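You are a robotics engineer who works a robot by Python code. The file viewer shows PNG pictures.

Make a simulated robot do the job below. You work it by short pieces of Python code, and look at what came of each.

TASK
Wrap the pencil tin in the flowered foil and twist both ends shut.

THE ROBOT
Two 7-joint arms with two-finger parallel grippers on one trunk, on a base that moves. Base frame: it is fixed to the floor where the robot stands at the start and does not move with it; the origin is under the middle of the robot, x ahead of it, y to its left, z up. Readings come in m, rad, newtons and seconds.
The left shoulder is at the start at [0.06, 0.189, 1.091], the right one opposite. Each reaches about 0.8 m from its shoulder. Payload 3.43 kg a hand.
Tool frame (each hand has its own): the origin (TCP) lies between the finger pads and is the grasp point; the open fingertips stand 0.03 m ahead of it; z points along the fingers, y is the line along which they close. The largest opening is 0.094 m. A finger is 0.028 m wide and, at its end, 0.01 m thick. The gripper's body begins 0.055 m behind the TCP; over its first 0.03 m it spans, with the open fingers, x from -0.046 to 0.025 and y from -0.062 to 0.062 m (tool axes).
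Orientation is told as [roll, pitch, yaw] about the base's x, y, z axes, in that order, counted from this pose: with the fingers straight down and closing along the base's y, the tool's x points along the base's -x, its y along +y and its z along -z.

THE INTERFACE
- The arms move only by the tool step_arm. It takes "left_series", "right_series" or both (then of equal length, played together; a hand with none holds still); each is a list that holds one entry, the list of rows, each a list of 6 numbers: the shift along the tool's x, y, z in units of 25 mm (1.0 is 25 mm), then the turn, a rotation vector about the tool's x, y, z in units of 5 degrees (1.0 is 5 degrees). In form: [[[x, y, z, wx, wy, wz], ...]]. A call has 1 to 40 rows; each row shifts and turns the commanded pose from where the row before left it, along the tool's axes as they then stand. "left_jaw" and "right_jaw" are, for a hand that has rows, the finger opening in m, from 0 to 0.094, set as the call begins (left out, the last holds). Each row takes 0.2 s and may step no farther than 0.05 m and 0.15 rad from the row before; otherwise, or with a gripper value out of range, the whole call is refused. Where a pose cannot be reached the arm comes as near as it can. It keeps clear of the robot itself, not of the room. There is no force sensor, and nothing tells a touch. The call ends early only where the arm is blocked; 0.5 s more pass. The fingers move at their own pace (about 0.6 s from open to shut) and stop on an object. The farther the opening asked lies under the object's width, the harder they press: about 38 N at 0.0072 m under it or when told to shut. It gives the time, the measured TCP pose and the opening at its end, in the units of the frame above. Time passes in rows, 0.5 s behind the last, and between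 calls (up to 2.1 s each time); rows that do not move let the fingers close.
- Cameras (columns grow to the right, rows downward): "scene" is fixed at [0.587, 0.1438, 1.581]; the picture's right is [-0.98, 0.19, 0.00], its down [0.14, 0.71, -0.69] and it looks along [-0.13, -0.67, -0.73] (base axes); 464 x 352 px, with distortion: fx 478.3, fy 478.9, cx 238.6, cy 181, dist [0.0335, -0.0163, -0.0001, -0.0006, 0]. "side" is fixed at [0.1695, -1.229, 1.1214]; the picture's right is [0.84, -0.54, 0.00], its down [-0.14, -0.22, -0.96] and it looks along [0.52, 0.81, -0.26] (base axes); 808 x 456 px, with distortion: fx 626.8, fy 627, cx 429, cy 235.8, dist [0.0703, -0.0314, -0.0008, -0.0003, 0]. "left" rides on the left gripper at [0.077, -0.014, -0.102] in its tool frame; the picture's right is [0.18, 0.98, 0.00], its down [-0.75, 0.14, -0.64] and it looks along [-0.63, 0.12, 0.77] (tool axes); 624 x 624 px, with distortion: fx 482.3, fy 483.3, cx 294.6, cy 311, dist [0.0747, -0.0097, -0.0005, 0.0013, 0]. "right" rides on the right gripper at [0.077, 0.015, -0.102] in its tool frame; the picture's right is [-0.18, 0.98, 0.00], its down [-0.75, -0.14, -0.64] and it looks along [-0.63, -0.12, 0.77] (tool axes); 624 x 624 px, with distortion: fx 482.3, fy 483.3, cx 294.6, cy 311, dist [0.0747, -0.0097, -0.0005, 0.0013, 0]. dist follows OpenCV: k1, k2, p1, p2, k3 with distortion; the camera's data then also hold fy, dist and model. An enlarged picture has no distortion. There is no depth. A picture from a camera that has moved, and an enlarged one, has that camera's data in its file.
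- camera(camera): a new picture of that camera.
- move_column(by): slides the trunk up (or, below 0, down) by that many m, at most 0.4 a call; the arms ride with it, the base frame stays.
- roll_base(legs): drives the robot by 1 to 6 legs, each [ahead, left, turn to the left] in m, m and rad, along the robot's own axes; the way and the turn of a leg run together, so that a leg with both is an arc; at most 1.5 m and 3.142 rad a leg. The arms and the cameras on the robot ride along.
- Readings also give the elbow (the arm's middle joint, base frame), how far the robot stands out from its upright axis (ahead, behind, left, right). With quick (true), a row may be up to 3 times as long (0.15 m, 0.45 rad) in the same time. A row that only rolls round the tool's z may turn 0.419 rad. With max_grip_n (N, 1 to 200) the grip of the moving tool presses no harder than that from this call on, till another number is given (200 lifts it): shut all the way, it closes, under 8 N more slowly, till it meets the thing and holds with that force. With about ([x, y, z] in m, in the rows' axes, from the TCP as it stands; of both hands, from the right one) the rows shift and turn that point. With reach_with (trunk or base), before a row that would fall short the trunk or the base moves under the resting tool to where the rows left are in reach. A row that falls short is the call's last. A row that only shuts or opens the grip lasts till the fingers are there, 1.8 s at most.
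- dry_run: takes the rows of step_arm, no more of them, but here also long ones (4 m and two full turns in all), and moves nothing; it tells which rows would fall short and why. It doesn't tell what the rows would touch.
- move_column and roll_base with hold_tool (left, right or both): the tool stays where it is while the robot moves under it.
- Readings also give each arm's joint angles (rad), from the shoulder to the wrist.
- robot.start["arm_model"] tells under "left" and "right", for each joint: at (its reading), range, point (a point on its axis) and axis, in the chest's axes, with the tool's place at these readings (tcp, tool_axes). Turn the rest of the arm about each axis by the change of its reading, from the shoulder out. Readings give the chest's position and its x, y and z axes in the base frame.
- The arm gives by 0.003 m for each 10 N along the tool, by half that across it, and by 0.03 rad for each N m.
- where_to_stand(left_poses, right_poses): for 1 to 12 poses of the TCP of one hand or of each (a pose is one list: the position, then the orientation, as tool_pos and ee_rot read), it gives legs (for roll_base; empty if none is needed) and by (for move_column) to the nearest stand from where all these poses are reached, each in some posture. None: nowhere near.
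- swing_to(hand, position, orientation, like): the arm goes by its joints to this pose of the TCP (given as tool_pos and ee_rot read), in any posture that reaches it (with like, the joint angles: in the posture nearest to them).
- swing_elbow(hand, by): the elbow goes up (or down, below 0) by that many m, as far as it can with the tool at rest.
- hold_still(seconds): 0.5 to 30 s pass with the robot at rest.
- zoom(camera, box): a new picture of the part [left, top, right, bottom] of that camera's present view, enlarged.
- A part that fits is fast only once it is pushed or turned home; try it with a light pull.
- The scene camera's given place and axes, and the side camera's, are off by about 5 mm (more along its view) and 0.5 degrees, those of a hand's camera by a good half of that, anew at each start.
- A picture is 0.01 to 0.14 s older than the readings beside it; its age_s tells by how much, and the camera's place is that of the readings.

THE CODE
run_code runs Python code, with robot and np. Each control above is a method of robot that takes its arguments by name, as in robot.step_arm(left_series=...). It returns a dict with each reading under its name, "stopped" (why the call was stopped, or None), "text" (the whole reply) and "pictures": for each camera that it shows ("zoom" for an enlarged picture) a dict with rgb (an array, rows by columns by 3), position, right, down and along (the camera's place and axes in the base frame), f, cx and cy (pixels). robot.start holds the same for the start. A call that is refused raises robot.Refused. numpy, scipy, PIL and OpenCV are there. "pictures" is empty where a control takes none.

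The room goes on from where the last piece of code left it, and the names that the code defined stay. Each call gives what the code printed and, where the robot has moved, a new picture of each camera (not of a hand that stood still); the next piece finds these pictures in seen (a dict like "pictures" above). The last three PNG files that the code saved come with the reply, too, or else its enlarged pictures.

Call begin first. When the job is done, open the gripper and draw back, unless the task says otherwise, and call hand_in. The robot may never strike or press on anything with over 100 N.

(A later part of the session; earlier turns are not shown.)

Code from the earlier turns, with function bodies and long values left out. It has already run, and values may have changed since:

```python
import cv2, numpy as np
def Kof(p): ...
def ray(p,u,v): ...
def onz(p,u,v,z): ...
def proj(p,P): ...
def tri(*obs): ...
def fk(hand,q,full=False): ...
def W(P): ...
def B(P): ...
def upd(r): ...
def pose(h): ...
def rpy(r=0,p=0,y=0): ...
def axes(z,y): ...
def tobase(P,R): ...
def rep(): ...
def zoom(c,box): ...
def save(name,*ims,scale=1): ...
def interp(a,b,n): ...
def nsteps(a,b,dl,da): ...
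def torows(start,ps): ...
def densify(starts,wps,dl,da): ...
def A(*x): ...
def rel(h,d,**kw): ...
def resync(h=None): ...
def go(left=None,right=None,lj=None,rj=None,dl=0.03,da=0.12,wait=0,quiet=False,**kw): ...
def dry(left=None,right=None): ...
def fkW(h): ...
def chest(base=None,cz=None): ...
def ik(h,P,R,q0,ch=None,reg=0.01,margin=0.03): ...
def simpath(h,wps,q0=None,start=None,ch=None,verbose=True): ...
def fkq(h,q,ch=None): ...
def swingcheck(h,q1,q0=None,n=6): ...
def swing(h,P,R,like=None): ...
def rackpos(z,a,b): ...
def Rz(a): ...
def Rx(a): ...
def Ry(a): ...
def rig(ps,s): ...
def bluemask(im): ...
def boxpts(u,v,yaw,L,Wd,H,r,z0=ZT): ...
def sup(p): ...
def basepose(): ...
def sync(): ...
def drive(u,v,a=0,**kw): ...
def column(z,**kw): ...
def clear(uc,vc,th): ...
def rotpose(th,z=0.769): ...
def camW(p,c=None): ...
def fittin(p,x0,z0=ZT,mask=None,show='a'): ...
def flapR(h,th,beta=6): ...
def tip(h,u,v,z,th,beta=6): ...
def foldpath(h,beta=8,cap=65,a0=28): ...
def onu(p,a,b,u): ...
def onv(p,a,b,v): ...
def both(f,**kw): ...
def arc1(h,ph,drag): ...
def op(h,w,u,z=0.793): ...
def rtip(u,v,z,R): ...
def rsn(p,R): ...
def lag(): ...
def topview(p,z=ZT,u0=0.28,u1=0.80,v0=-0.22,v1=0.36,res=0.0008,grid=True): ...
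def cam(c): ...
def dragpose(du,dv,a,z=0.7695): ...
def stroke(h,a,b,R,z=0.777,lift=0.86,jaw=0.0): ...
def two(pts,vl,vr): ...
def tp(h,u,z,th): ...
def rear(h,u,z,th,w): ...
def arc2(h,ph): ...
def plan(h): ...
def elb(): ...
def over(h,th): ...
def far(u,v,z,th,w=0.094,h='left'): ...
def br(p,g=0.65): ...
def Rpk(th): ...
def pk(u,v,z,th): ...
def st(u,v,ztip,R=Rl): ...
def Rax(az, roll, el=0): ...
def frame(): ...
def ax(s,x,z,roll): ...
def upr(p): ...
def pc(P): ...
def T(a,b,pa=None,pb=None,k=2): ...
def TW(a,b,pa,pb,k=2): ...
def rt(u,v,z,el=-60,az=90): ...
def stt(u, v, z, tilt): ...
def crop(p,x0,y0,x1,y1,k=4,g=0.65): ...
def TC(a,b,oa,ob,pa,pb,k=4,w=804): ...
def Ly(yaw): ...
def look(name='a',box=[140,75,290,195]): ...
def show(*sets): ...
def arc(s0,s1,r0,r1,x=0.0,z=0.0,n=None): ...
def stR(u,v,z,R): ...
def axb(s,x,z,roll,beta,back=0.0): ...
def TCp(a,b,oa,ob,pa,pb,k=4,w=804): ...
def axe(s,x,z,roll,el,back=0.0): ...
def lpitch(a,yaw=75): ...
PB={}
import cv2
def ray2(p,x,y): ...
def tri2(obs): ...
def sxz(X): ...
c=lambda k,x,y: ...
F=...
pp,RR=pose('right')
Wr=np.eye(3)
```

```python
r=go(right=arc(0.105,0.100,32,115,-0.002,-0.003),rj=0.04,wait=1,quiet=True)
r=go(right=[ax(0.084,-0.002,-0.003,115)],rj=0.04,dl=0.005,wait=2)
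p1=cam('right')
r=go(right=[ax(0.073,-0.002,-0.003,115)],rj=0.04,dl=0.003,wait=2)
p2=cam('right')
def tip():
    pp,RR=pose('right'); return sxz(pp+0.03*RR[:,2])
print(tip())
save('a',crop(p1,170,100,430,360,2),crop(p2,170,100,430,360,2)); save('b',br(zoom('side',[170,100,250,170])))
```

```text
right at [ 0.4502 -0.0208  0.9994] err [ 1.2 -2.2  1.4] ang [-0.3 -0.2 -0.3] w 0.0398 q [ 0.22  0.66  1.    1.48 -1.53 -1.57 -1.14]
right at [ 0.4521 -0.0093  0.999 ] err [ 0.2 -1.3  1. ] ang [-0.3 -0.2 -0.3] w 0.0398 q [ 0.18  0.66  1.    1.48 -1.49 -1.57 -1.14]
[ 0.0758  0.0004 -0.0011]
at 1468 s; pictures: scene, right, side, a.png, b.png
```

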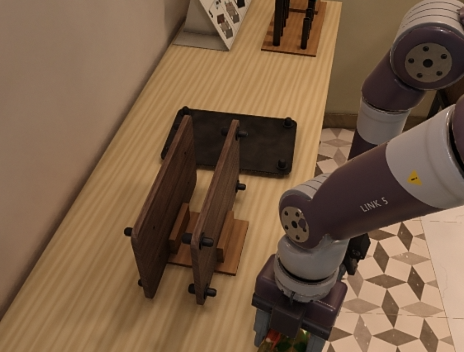

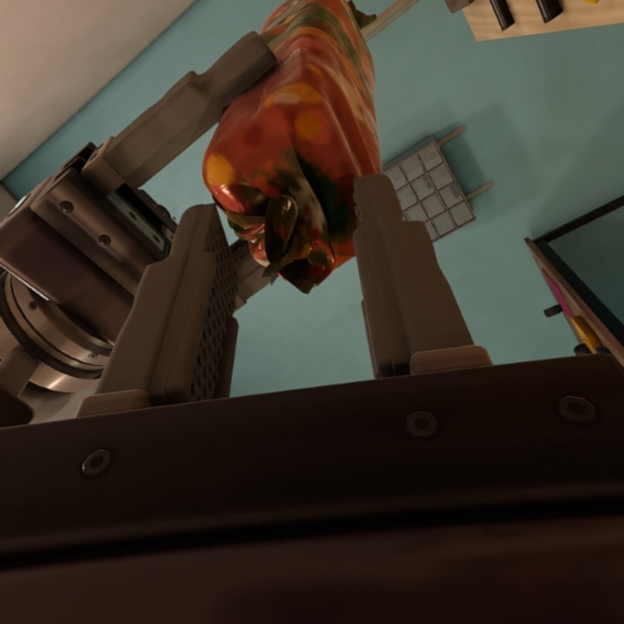

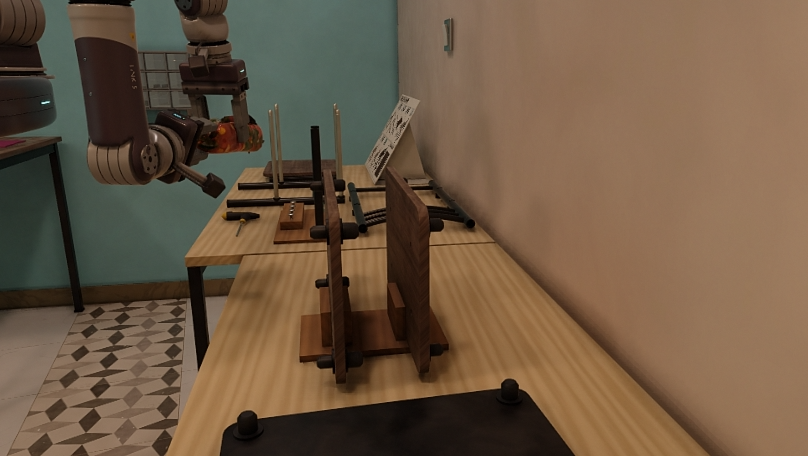

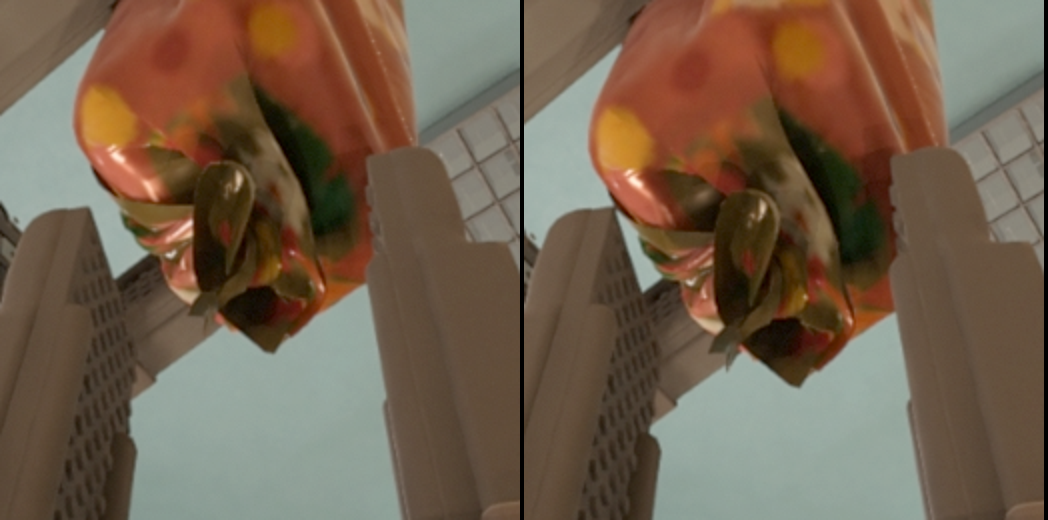

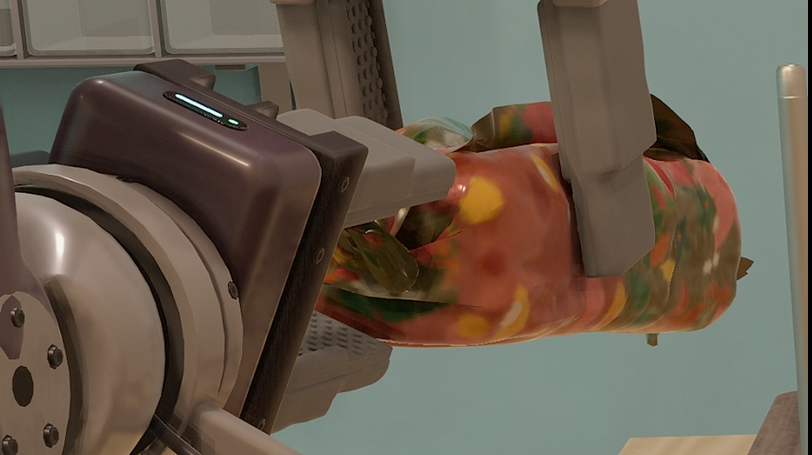

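```python
r=go(right=[ax(0.070,-0.004,-0.003,115)],rj=0.04,dl=0.002,wait=1); print(tip())
ims=[]
for w in (0.026,0.017,0.011):
    r=go(right=[ax(0.070,-0.004,-0.003,115)],rj=w,wait=2); ims.append(crop(cam('right'),190,120,410,340,2))
print(tip())
save('a',*ims); save('b',br(zoom('side',[170,100,250,170])))
```

```text
right at [ 0.451  -0.0072  0.9998] err [ 0.3 -2.7  1.8] ang [-0.1 -0.1 -0.3] w 0.0398 q [ 0.17  0.66  1.    1.48 -1.48 -1.57 -1.14]
[ 0.0742 -0.0011 -0.0002]
right at [ 0.4509 -0.0071  0.9999] err [ 0.2 -2.5  1.9] ang [-0.1 -0.  -0.3] w 0.0256 q [ 0.17  0.66  1.    1.48 -1.48 -1.57 -1.14]
right at [ 0.4509 -0.0091  1.0009] err [ 0.2 -4.6  2.9] ang [-0.1 -0.  -0.3] w 0.0165 q [ 0.18  0.66  1.    1.48 -1.48 -1.57 -1.14]
right at [ 0.4511 -0.0072  0.9999] err [ 0.4 -2.6  1.9] ang [ 0.  -0.4 -0.3] w 0.0108 q [ 0.17  0.66  1.    1.48 -1.48 -1.57 -1.14]
[ 0.0741 -0.0011  0.    ]
at 1472 s; pictures: scene, right, side, a.png, b.png
```

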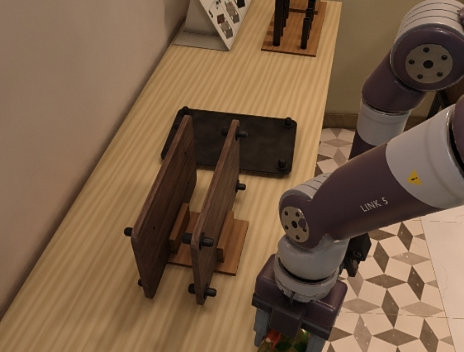

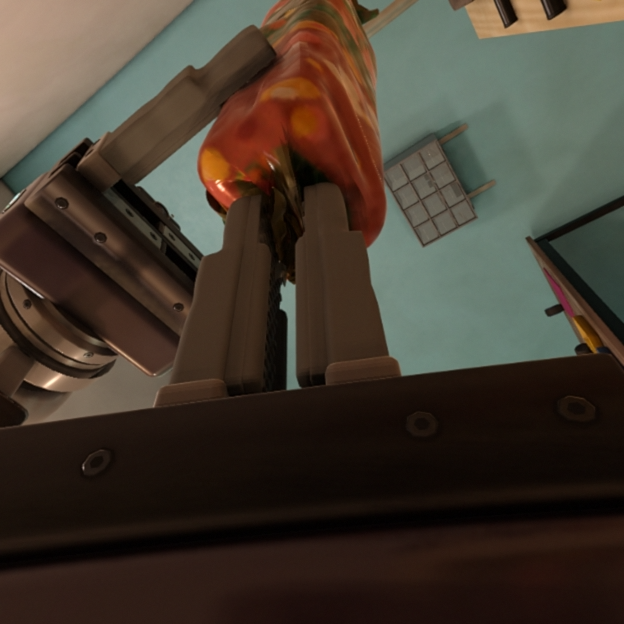

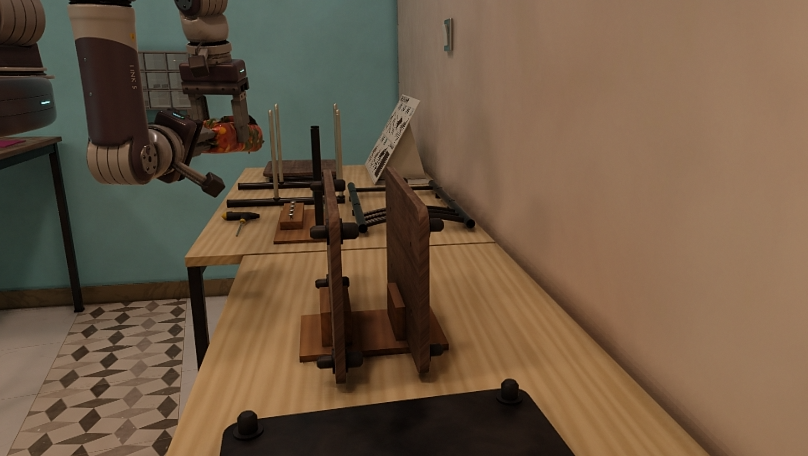

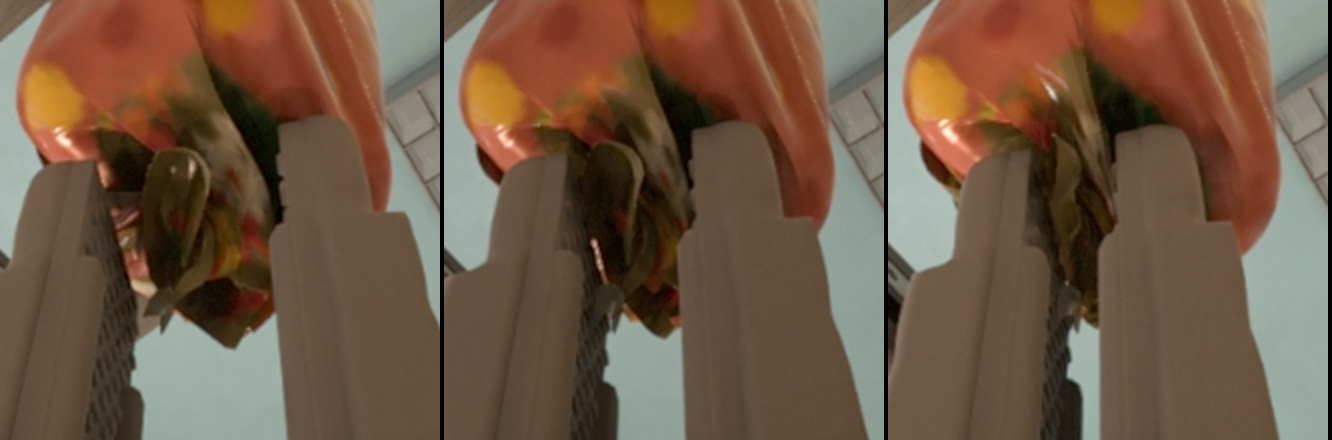

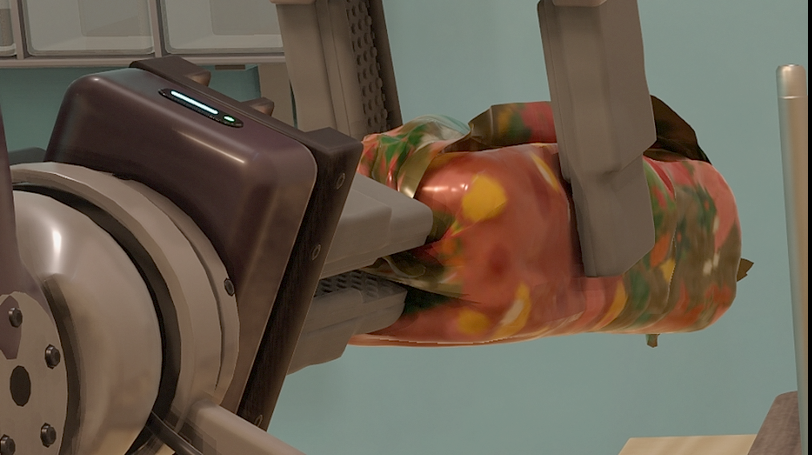

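```python
ims=[]
for w in (0.007,0.002):
    r=go(right=[ax(0.070,-0.004,-0.003,115)],rj=w,wait=2); 
ims.append(crop(cam('right'),190,100,410,320,2))
print(tip(),pose('left')[0])
r=go(right=arc(0.070,0.071,115,165,-0.004,-0.003),da=0.08,wait=1); ims.append(crop(cam('right'),190,100,410,320,2))
print(tip(),pose('left')[0])
save('a',*ims); save('b',br(zoom('side',[170,100,250,170])))
```

```text
right at [ 0.4519 -0.0075  1.0003] err [ 1.1 -3.   2.3] ang [ 0.1 -0.2 -0.1] w 0.0065 q [ 0.17  0.66  1.    1.48 -1.48 -1.57 -1.14]
right at [ 0.4514 -0.0077  1.0001] err [ 0.7 -3.2  2.1] ang [ 0.1 -0.  -0.1] w 0.0032 q [ 0.17  0.66  1.    1.48 -1.48 -1.57 -1.14]
[ 0.0745 -0.0008  0.0002] [0.4788 0.0877 1.0172]
right at [ 0.4516 -0.0081  1.0003] err [ 1.1 -2.6  2.3] ang [ 0.2 -0.3 -0.3] w 0.0036 q [ 0.18  0.74  0.86  1.58 -1.48 -1.58 -0.31]
[ 0.0746 -0.0003  0.0003] [0.4785 0.0874 1.0171]
at 1477 s; pictures: scene, right, side, a.png, b.png
```

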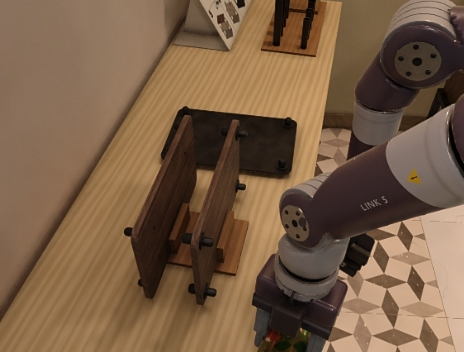

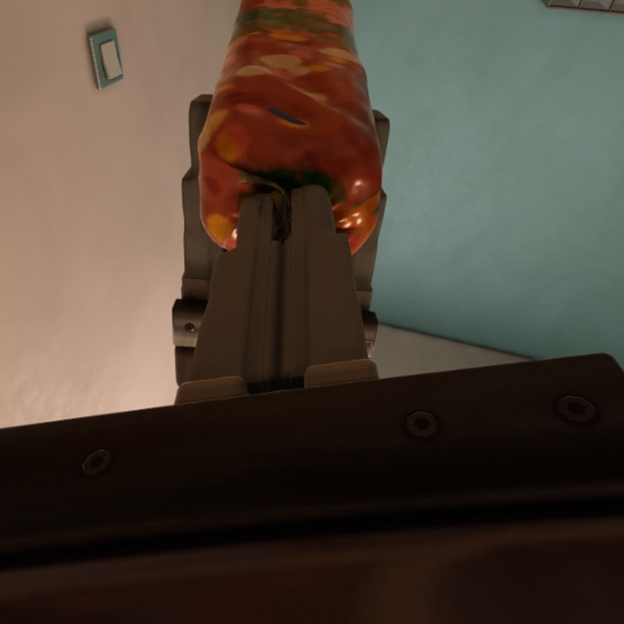

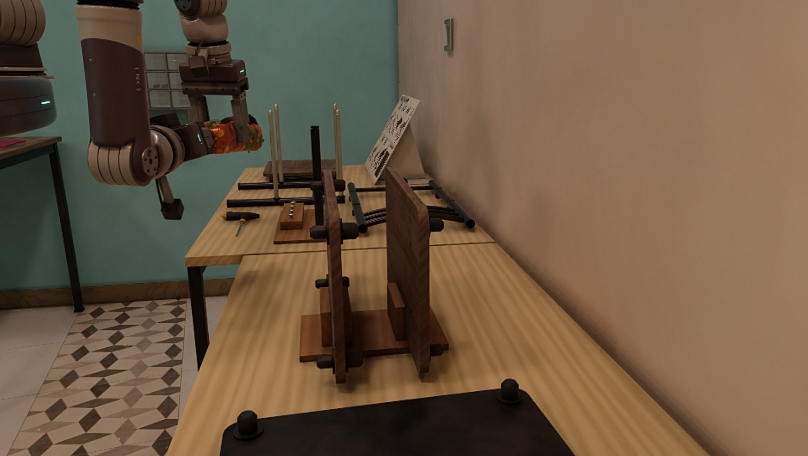

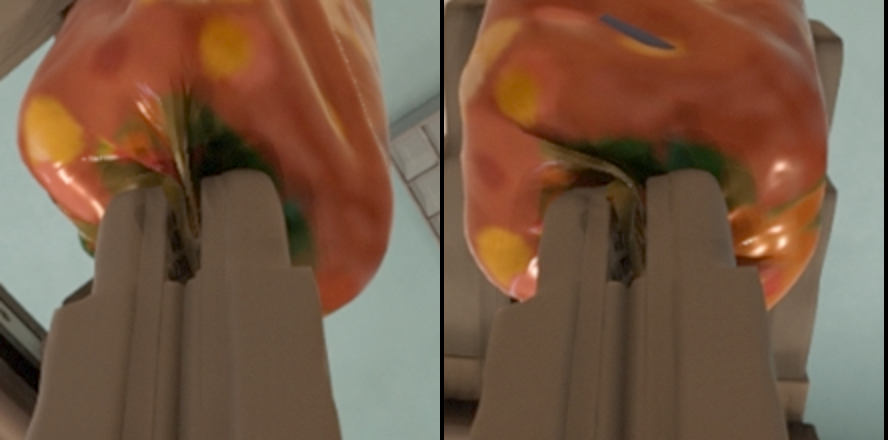

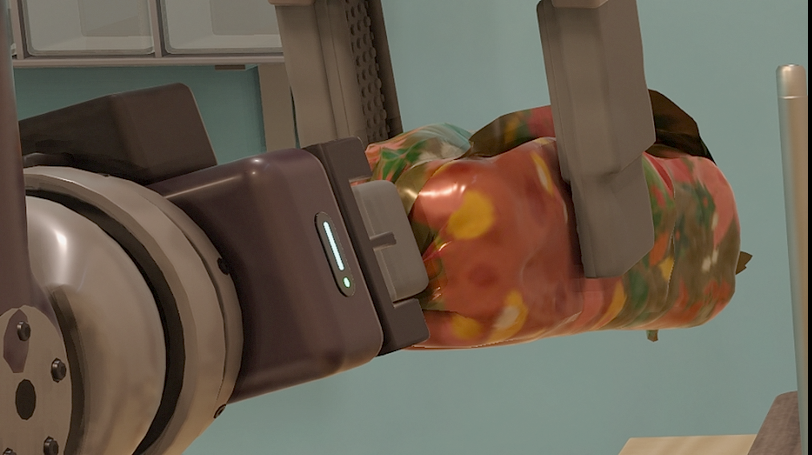

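```python
z=zoom('right',[235,70,345,180]); save('a',br(z))
```

```text
at 1477 s; pictures: a.png
```

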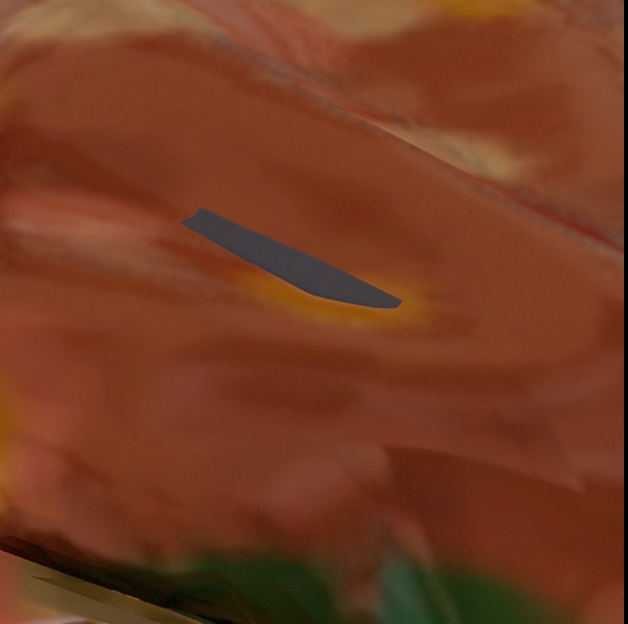

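```python
ims=[]
for r0,r1,s0,s1 in [(165,215,0.071,0.072),(215,265,0.072,0.073)]:
    r=go(right=arc(s0,s1,r0,r1,-0.004,-0.003),da=0.08,wait=1); ims.append(crop(cam('right'),170,60,430,320,2))
    print(tip(),pose('left')[0])
save('a',*ims); save('b',br(zoom('side',[170,100,250,170]))); save('c',br(cam('left')))
```

```text
right at [ 0.4519 -0.0096  0.9995] err [ 1.7 -3.1  1.5] ang [ 0.1 -0.4 -0.5] w 0.0037 q [ 0.18  0.82  0.73  1.67 -1.48 -1.58  0.52]
[ 0.0756  0.0022 -0.    ] [0.4764 0.0874 1.0156]
right at [ 0.4531 -0.0105  0.9993] err [ 3.2 -3.   1.3] ang [-0.2 -0.3 -1.2] w 0.0038 q [ 0.18  0.88  0.62  1.76 -1.47 -1.58  1.36]
[ 0.0761  0.0045 -0.0012] [0.4761 0.0873 1.0169]
at 1483 s; pictures: scene, right, side, a.png, b.png, c.png
```

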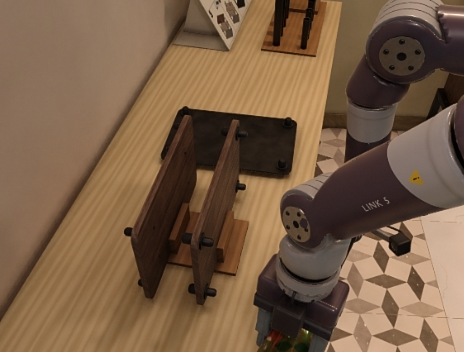

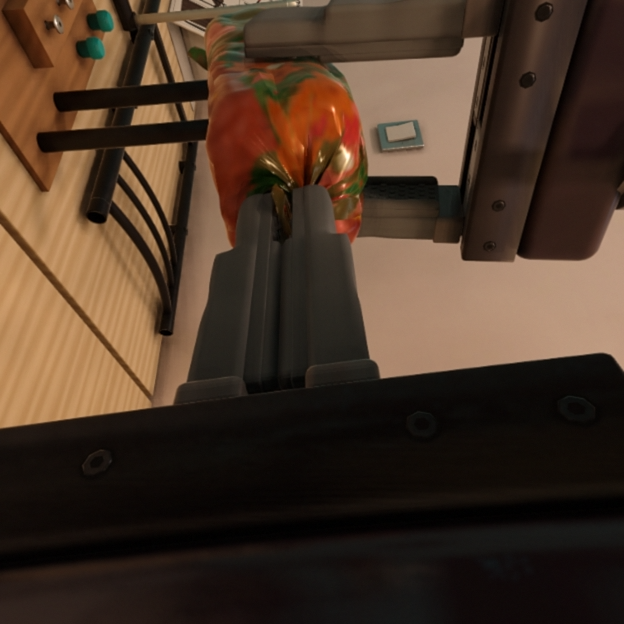

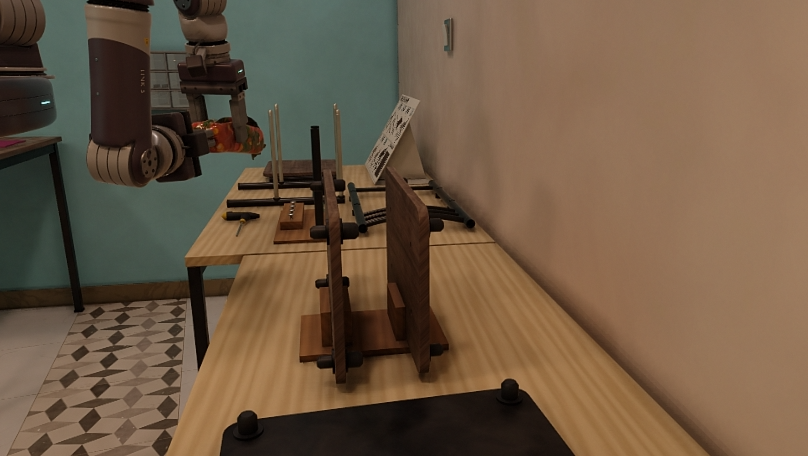

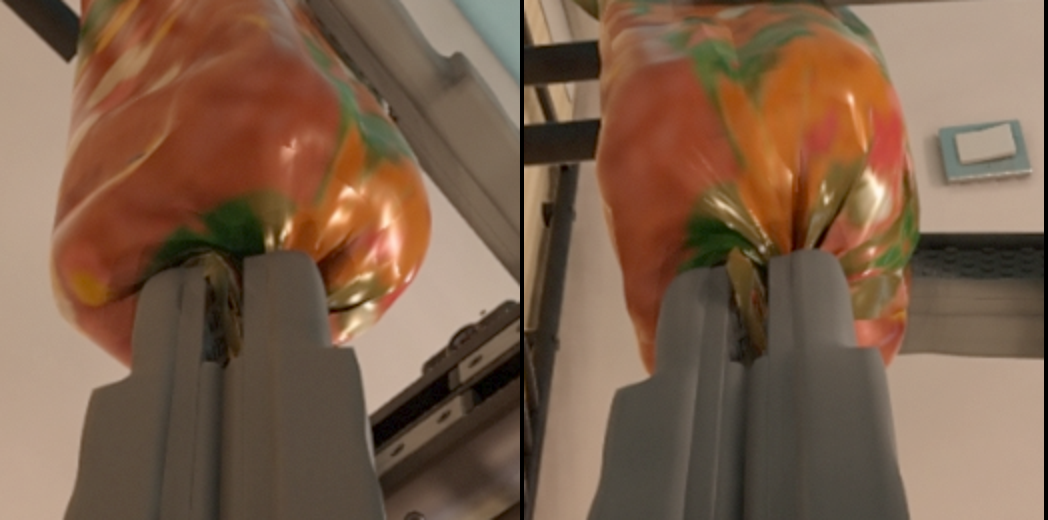

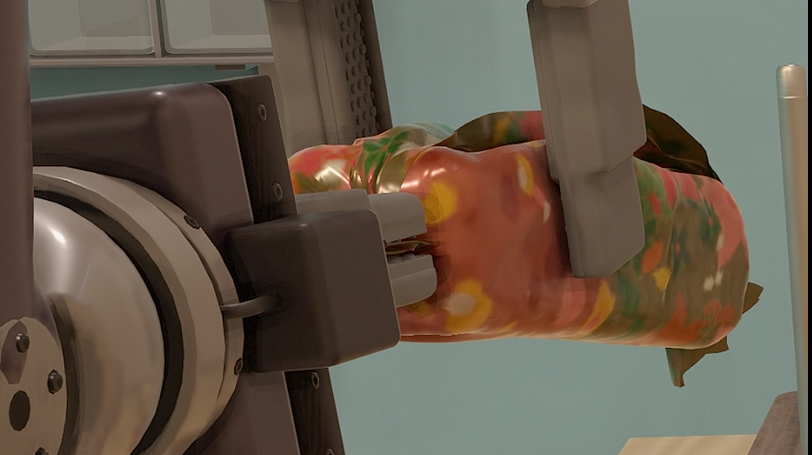

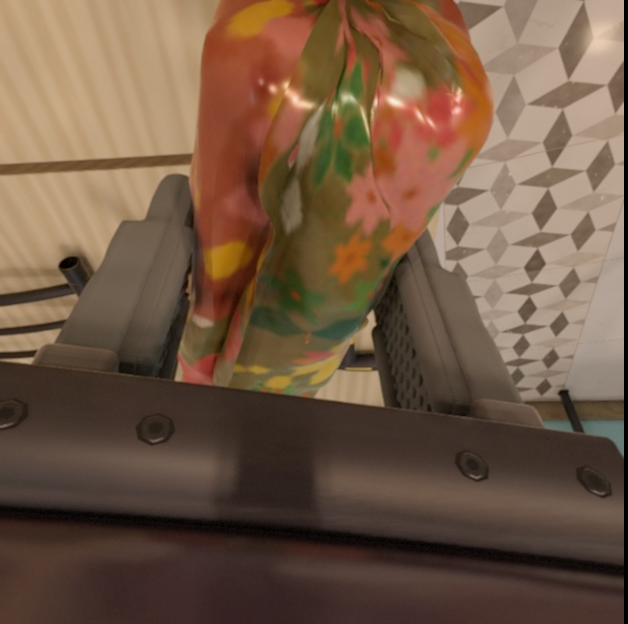

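```python
ims=[]
r=go(right=arc(0.073,0.073,265,256,-0.004,-0.003),da=0.05,wait=1); print(tip(),pose('left')[0])
for w in (0.007,0.012,0.02):
    r=go(right=[ax(0.073,-0.004,-0.003,256)],rj=w,wait=2); ims.append(crop(cam('right'),190,100,410,320,2))
print(tip(),pose('left')[0])
save('a',*ims); save('b',br(zoom('side',[170,100,250,170])))
```

```text
right at [ 0.4523 -0.0104  0.9992] err [ 2.3 -3.   1.2] ang [-0.1 -0.2 -1.2] w 0.0037 q [ 0.18  0.87  0.64  1.74 -1.47 -1.58  1.21]
[ 0.0758  0.0037 -0.0014] [0.476  0.0875 1.0166]
right at [ 0.45   -0.0093  0.9992] err [ 0.1 -1.8  1.2] ang [ 0.2 -0.  -0.2] w 0.0074 q [ 0.18  0.87  0.64  1.74 -1.49 -1.58  1.21]
right at [ 0.45   -0.0091  0.9994] err [-0.  -1.6  1.4] ang [ 0.3  0.1 -0.2] w 0.0121 q [ 0.18  0.87  0.64  1.74 -1.49 -1.58  1.22]
right at [ 0.4499 -0.0089  0.9995] err [-0.1 -1.5  1.5] ang [ 0.3  0.2 -0.2] w 0.0204 q [ 0.18  0.87  0.64  1.74 -1.49 -1.58  1.22]
[ 0.0753 -0.003  -0.0012] [0.4806 0.087  1.0173]
at 1487 s; pictures: scene, right, side, a.png, b.png
```

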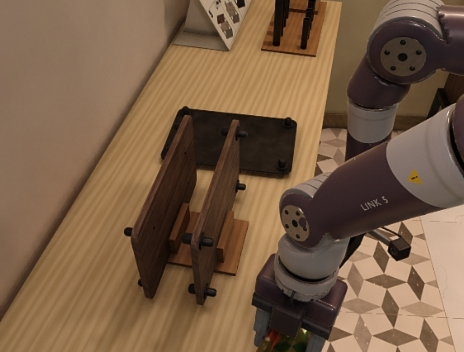

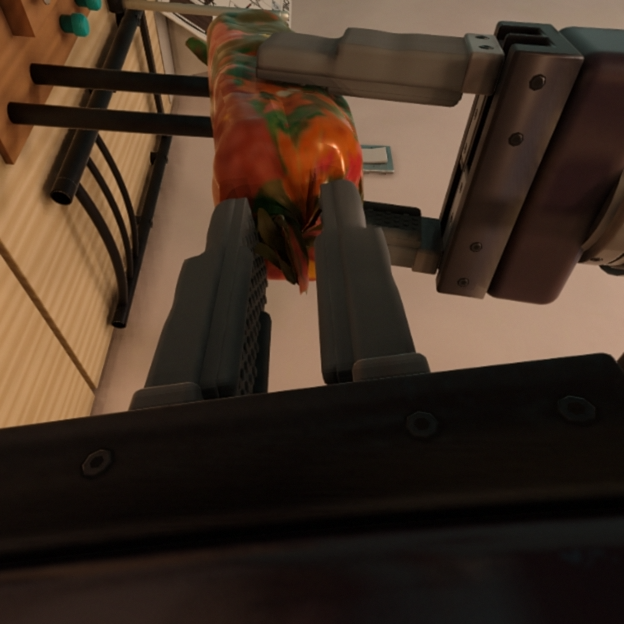

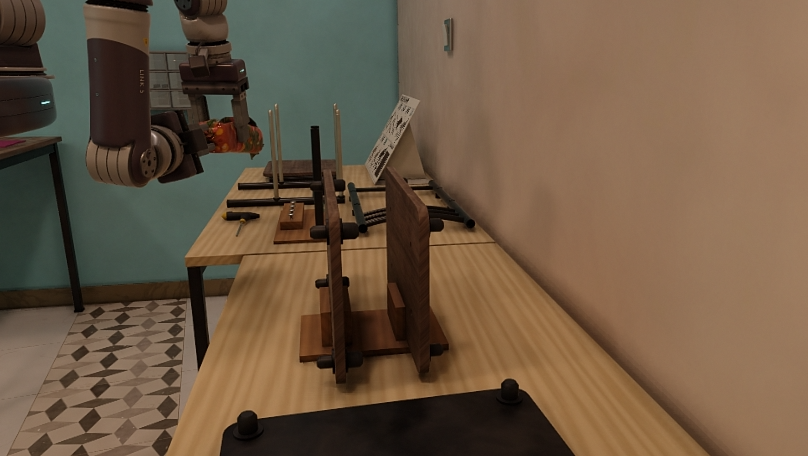

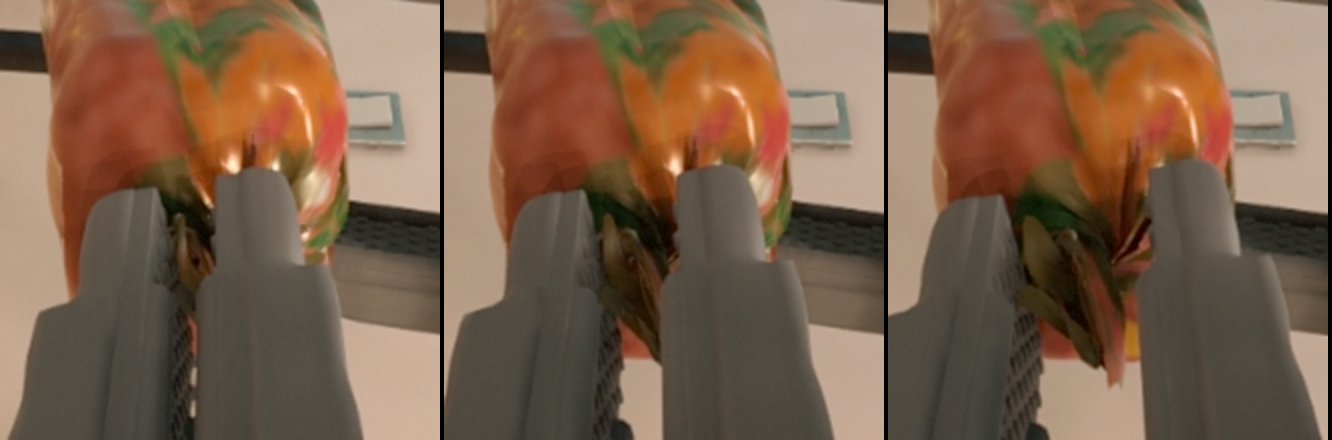

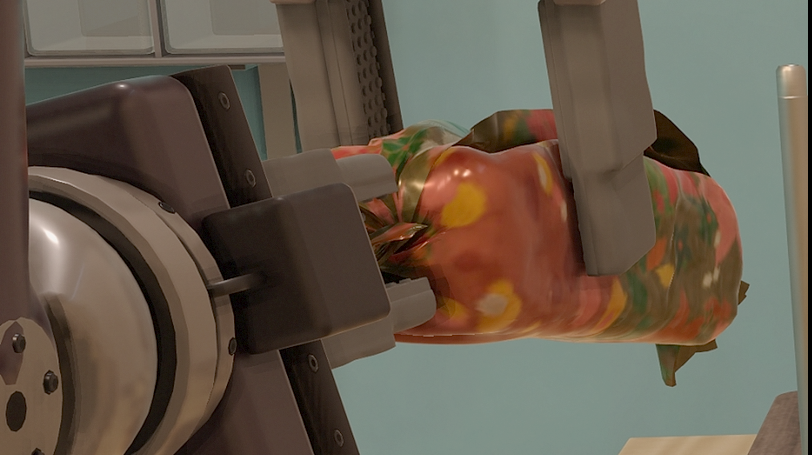

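```python
ims=[]
r=go(right=[ax(0.075,-0.004,-0.003,256)],rj=0.034,wait=2); ims.append(crop(cam('right'),190,100,410,320,2))
r=go(right=[ax(0.090,-0.004,-0.003,256)],dl=0.004,rj=0.034,wait=2); ims.append(crop(cam('right'),190,100,410,320,2))
save('a',*ims); save('b',br(zoom('right',[220,140,350,270])))
```

```text
right at [ 0.4497 -0.0118  1.0001] err [ 0.2 -2.4  2.1] ang [ 0.3  0.2 -0.2] w 0.0343 q [ 0.19  0.87  0.64  1.74 -1.5  -1.58  1.22]
right at [ 0.4446 -0.0262  1.0003] err [-1.  -2.4  2.3] ang [ 0.3  0.2 -0.2] w 0.0343 q [ 0.24  0.87  0.64  1.74 -1.55 -1.58  1.22]
at 1489 s; pictures: scene, right, side, a.png, b.png
```

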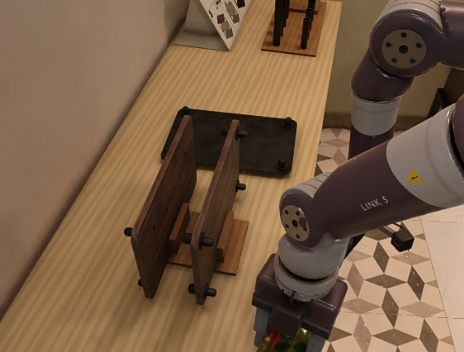

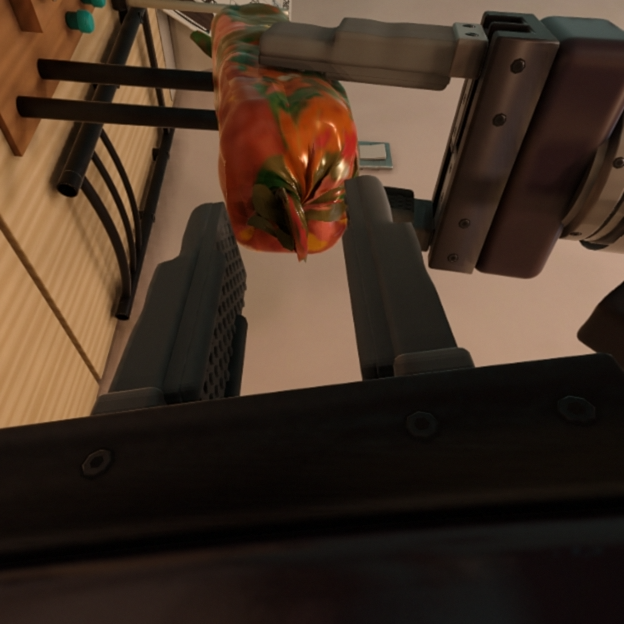

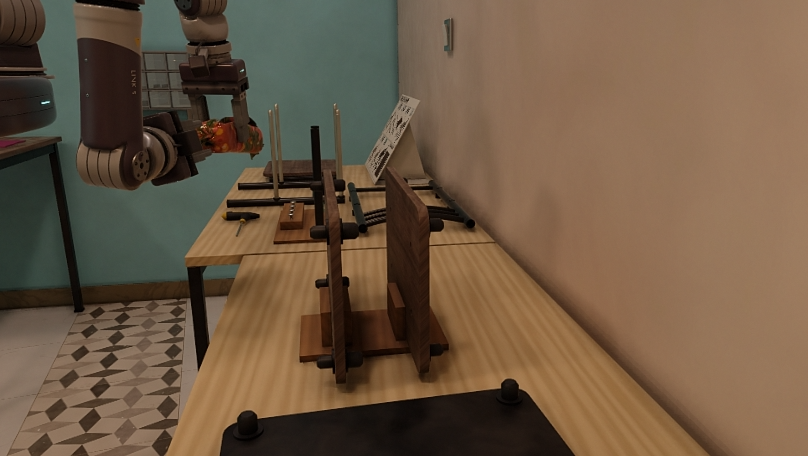

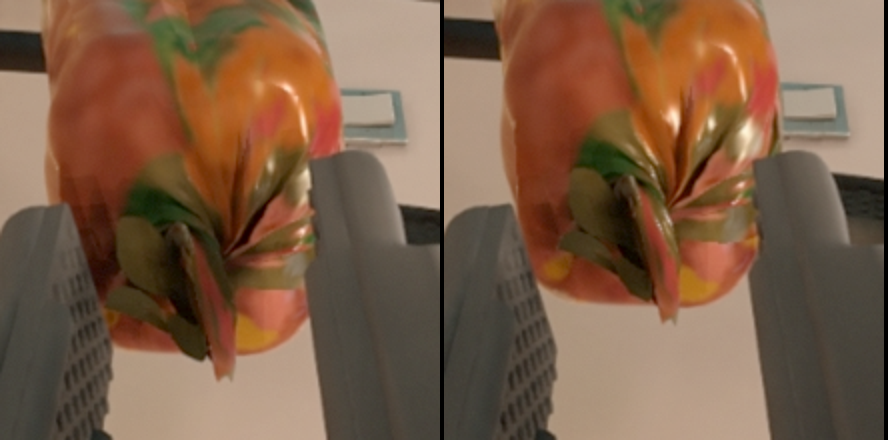

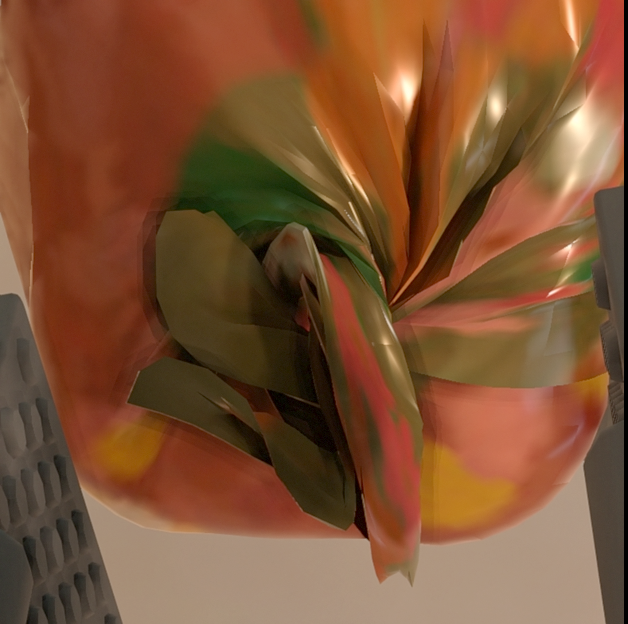

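```python
r=go(right=[ax(0.115,-0.004,-0.003,256)],dl=0.008,rj=0.094,wait=1)
r=go(right=arc(0.115,0.17,256,180,0,-0.002),wait=1,quiet=True)
r=go(right=[ax(0.17,0,0.025,180)],wait=1,quiet=True)
r=go(left=[lpitch(11,y) for y in (55,30,0,-15)],da=0.07,wait=1)
p=cam('right'); z=zoom('side',[150,70,330,200])
save('a',br(z)); save('b',br(p))
```

```text
right at [ 0.4403 -0.0509  0.9997] err [ 1.2 -2.8  1.7] ang [ 0.  -0.2 -0.3] w 0.0942 q [ 0.33  0.87  0.64  1.74 -1.64 -1.56  1.21]
left at [0.4769 0.0908 1.0171] err [ 0.2 -2.1 -0.6] ang [-0.   0.3  0.4] w 0.0563 q [-0.35  0.32  0.43  1.88 -0.06  0.32  0.15]
at 1500 s; pictures: scene, right, left, side, a.png, b.png
```

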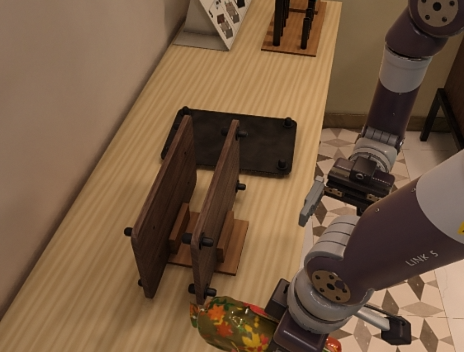

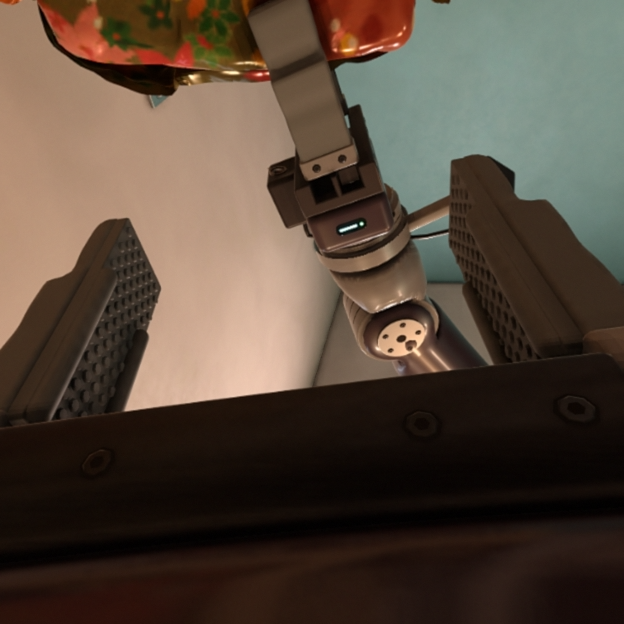

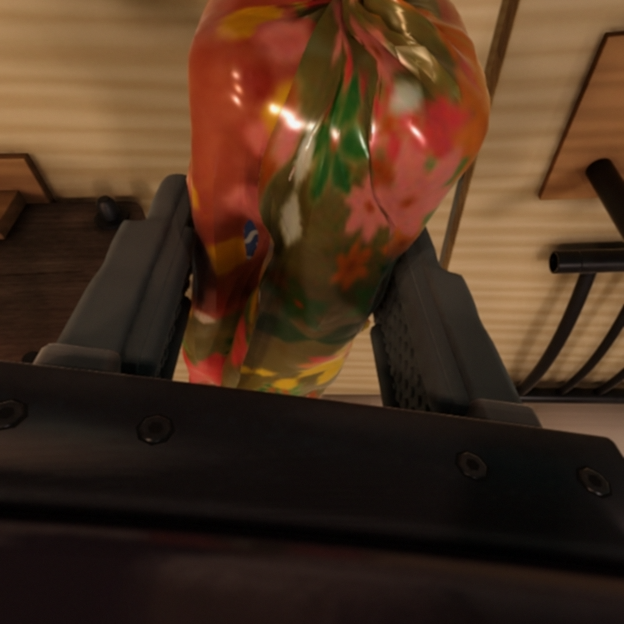

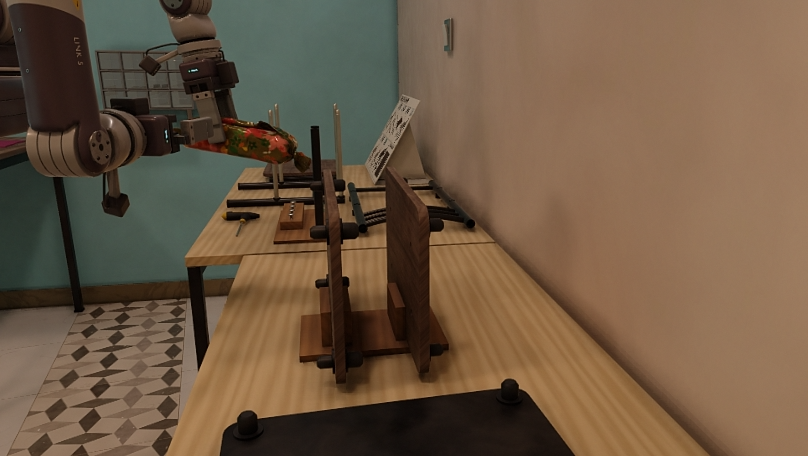

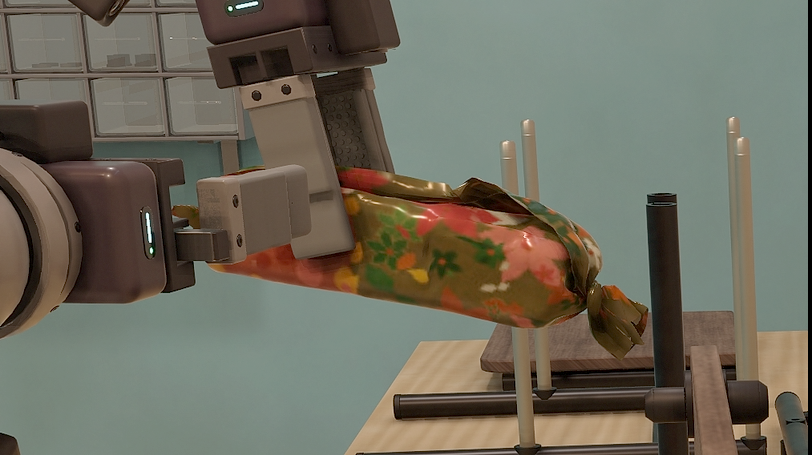

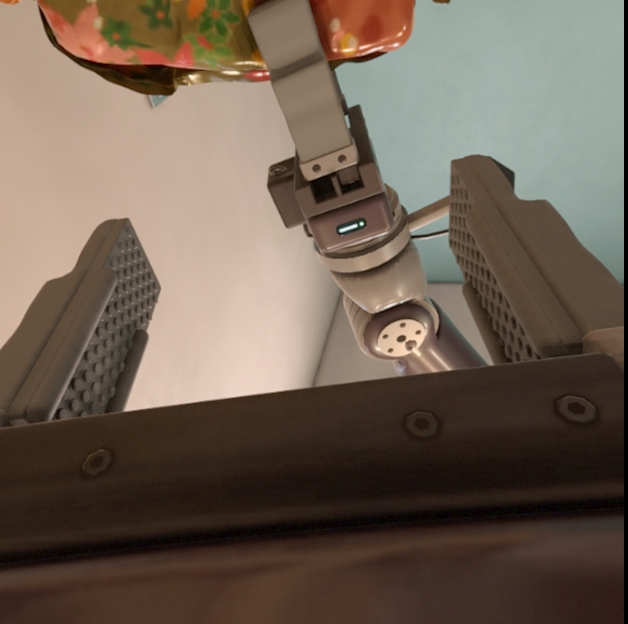

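```python
z=zoom('left',[195,185,305,295]); z2=zoom('side',[260,115,330,180]); save('a',br(z)); save('b',br(z2))
```

```text
at 1500 s; pictures: a.png, b.png
```

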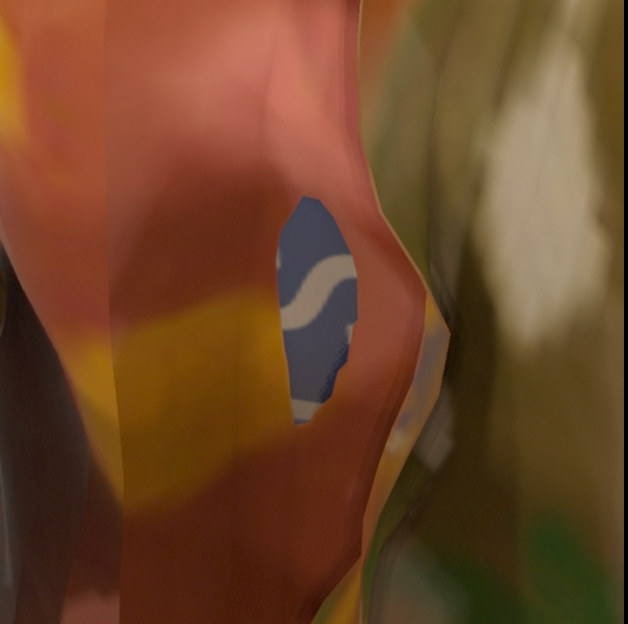

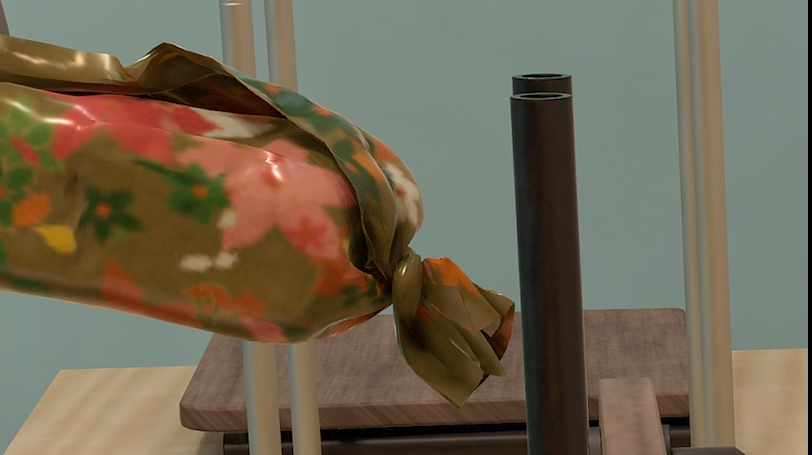

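```python
print(np.round(lpitch(18,90)[1],3), lpitch(18,90)[0])
R18=lpitch(18,90)[1]
wd=[lpitch(13,15),lpitch(16,50),lpitch(18,75),lpitch(18,90),stR(0.51,0.07,0.90,R18),stR(0.526,0.058,0.80,R18),stR(0.526,0.058,0.755,R18)]
simpath('left',wd)
print(A(0.33,-0.30,0.99))
simpath('right',[ax(0.22,0,0.01,180),(A(0.33,-0.30,0.99),Rax(65,180))])
```

```text
[[ 0.    -1.     0.   ]
 [-0.951 -0.     0.309]
 [-0.309 -0.    -0.951]] [0.48   0.0864 1.0171]
  [0.476 0.091 1.018] q [-0.43  0.29  0.51  1.82 -0.4   0.38  1.06] err 0.0
  [0.477 0.088 1.017] q [-0.5   0.31  0.57  1.67 -0.51  0.59  1.8 ] err 0.0
  [0.479 0.087 1.017] q [-0.52  0.4   0.55  1.55 -0.44  0.78  2.16] err 0.0
  [0.48  0.086 1.017] q [-0.5   0.45  0.52  1.48 -0.36  0.87  2.33] err 0.0
  [0.51  0.061 0.929] q [-0.52  0.76  0.52  1.25 -0.38  0.82  2.38] err 0.0
  [0.526 0.049 0.829] q [-0.52  1.1   0.47  0.99 -0.39  0.77  2.41] err 0.0
  [0.526 0.049 0.784] q [-0.52  1.26  0.44  0.89 -0.4   0.76  2.42] err 0.0
[ 0.33 -0.3   0.99]
  [ 0.416 -0.15   1.011] q [ 0.66  0.77  0.77  1.56 -1.97 -1.59  0.04] err 0.0
  [ 0.33 -0.3   0.99] q [ 1.2   0.92  0.69  1.39 -2.33 -1.67  0.11] err 0.0
at 1500 s; pictures: none, as the robot has not moved
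```

```python
r=go(right=[ax(0.22,0,0.02,180),(A(0.33,-0.30,0.99),Rax(65,180))])
r=go(left=wd[:5]+[stR(0.526,0.058,0.815,R18)],dl=0.015,da=0.08,wait=1)
save('a',br(zoom('side',[170,170,320,320]))); save('b',br(cam('left')))
```

```text
right at [ 0.3282 -0.3023  0.9907] err [-1.8 -2.3  0.7] ang [ 0.1  0.1 -0.3] w 0.0942 q [ 1.2   0.91  0.69  1.41 -2.33 -1.67  0.1 ]
left at [0.5261 0.0453 0.8445] err [ 0.1 -3.4  1. ] ang [-0.   0.2  0.1] w 0.0563 q [-0.52  1.05  0.49  1.01 -0.38  0.79  2.4 ]
at 1510 s; pictures: scene, right, left, side, a.png, b.png
```

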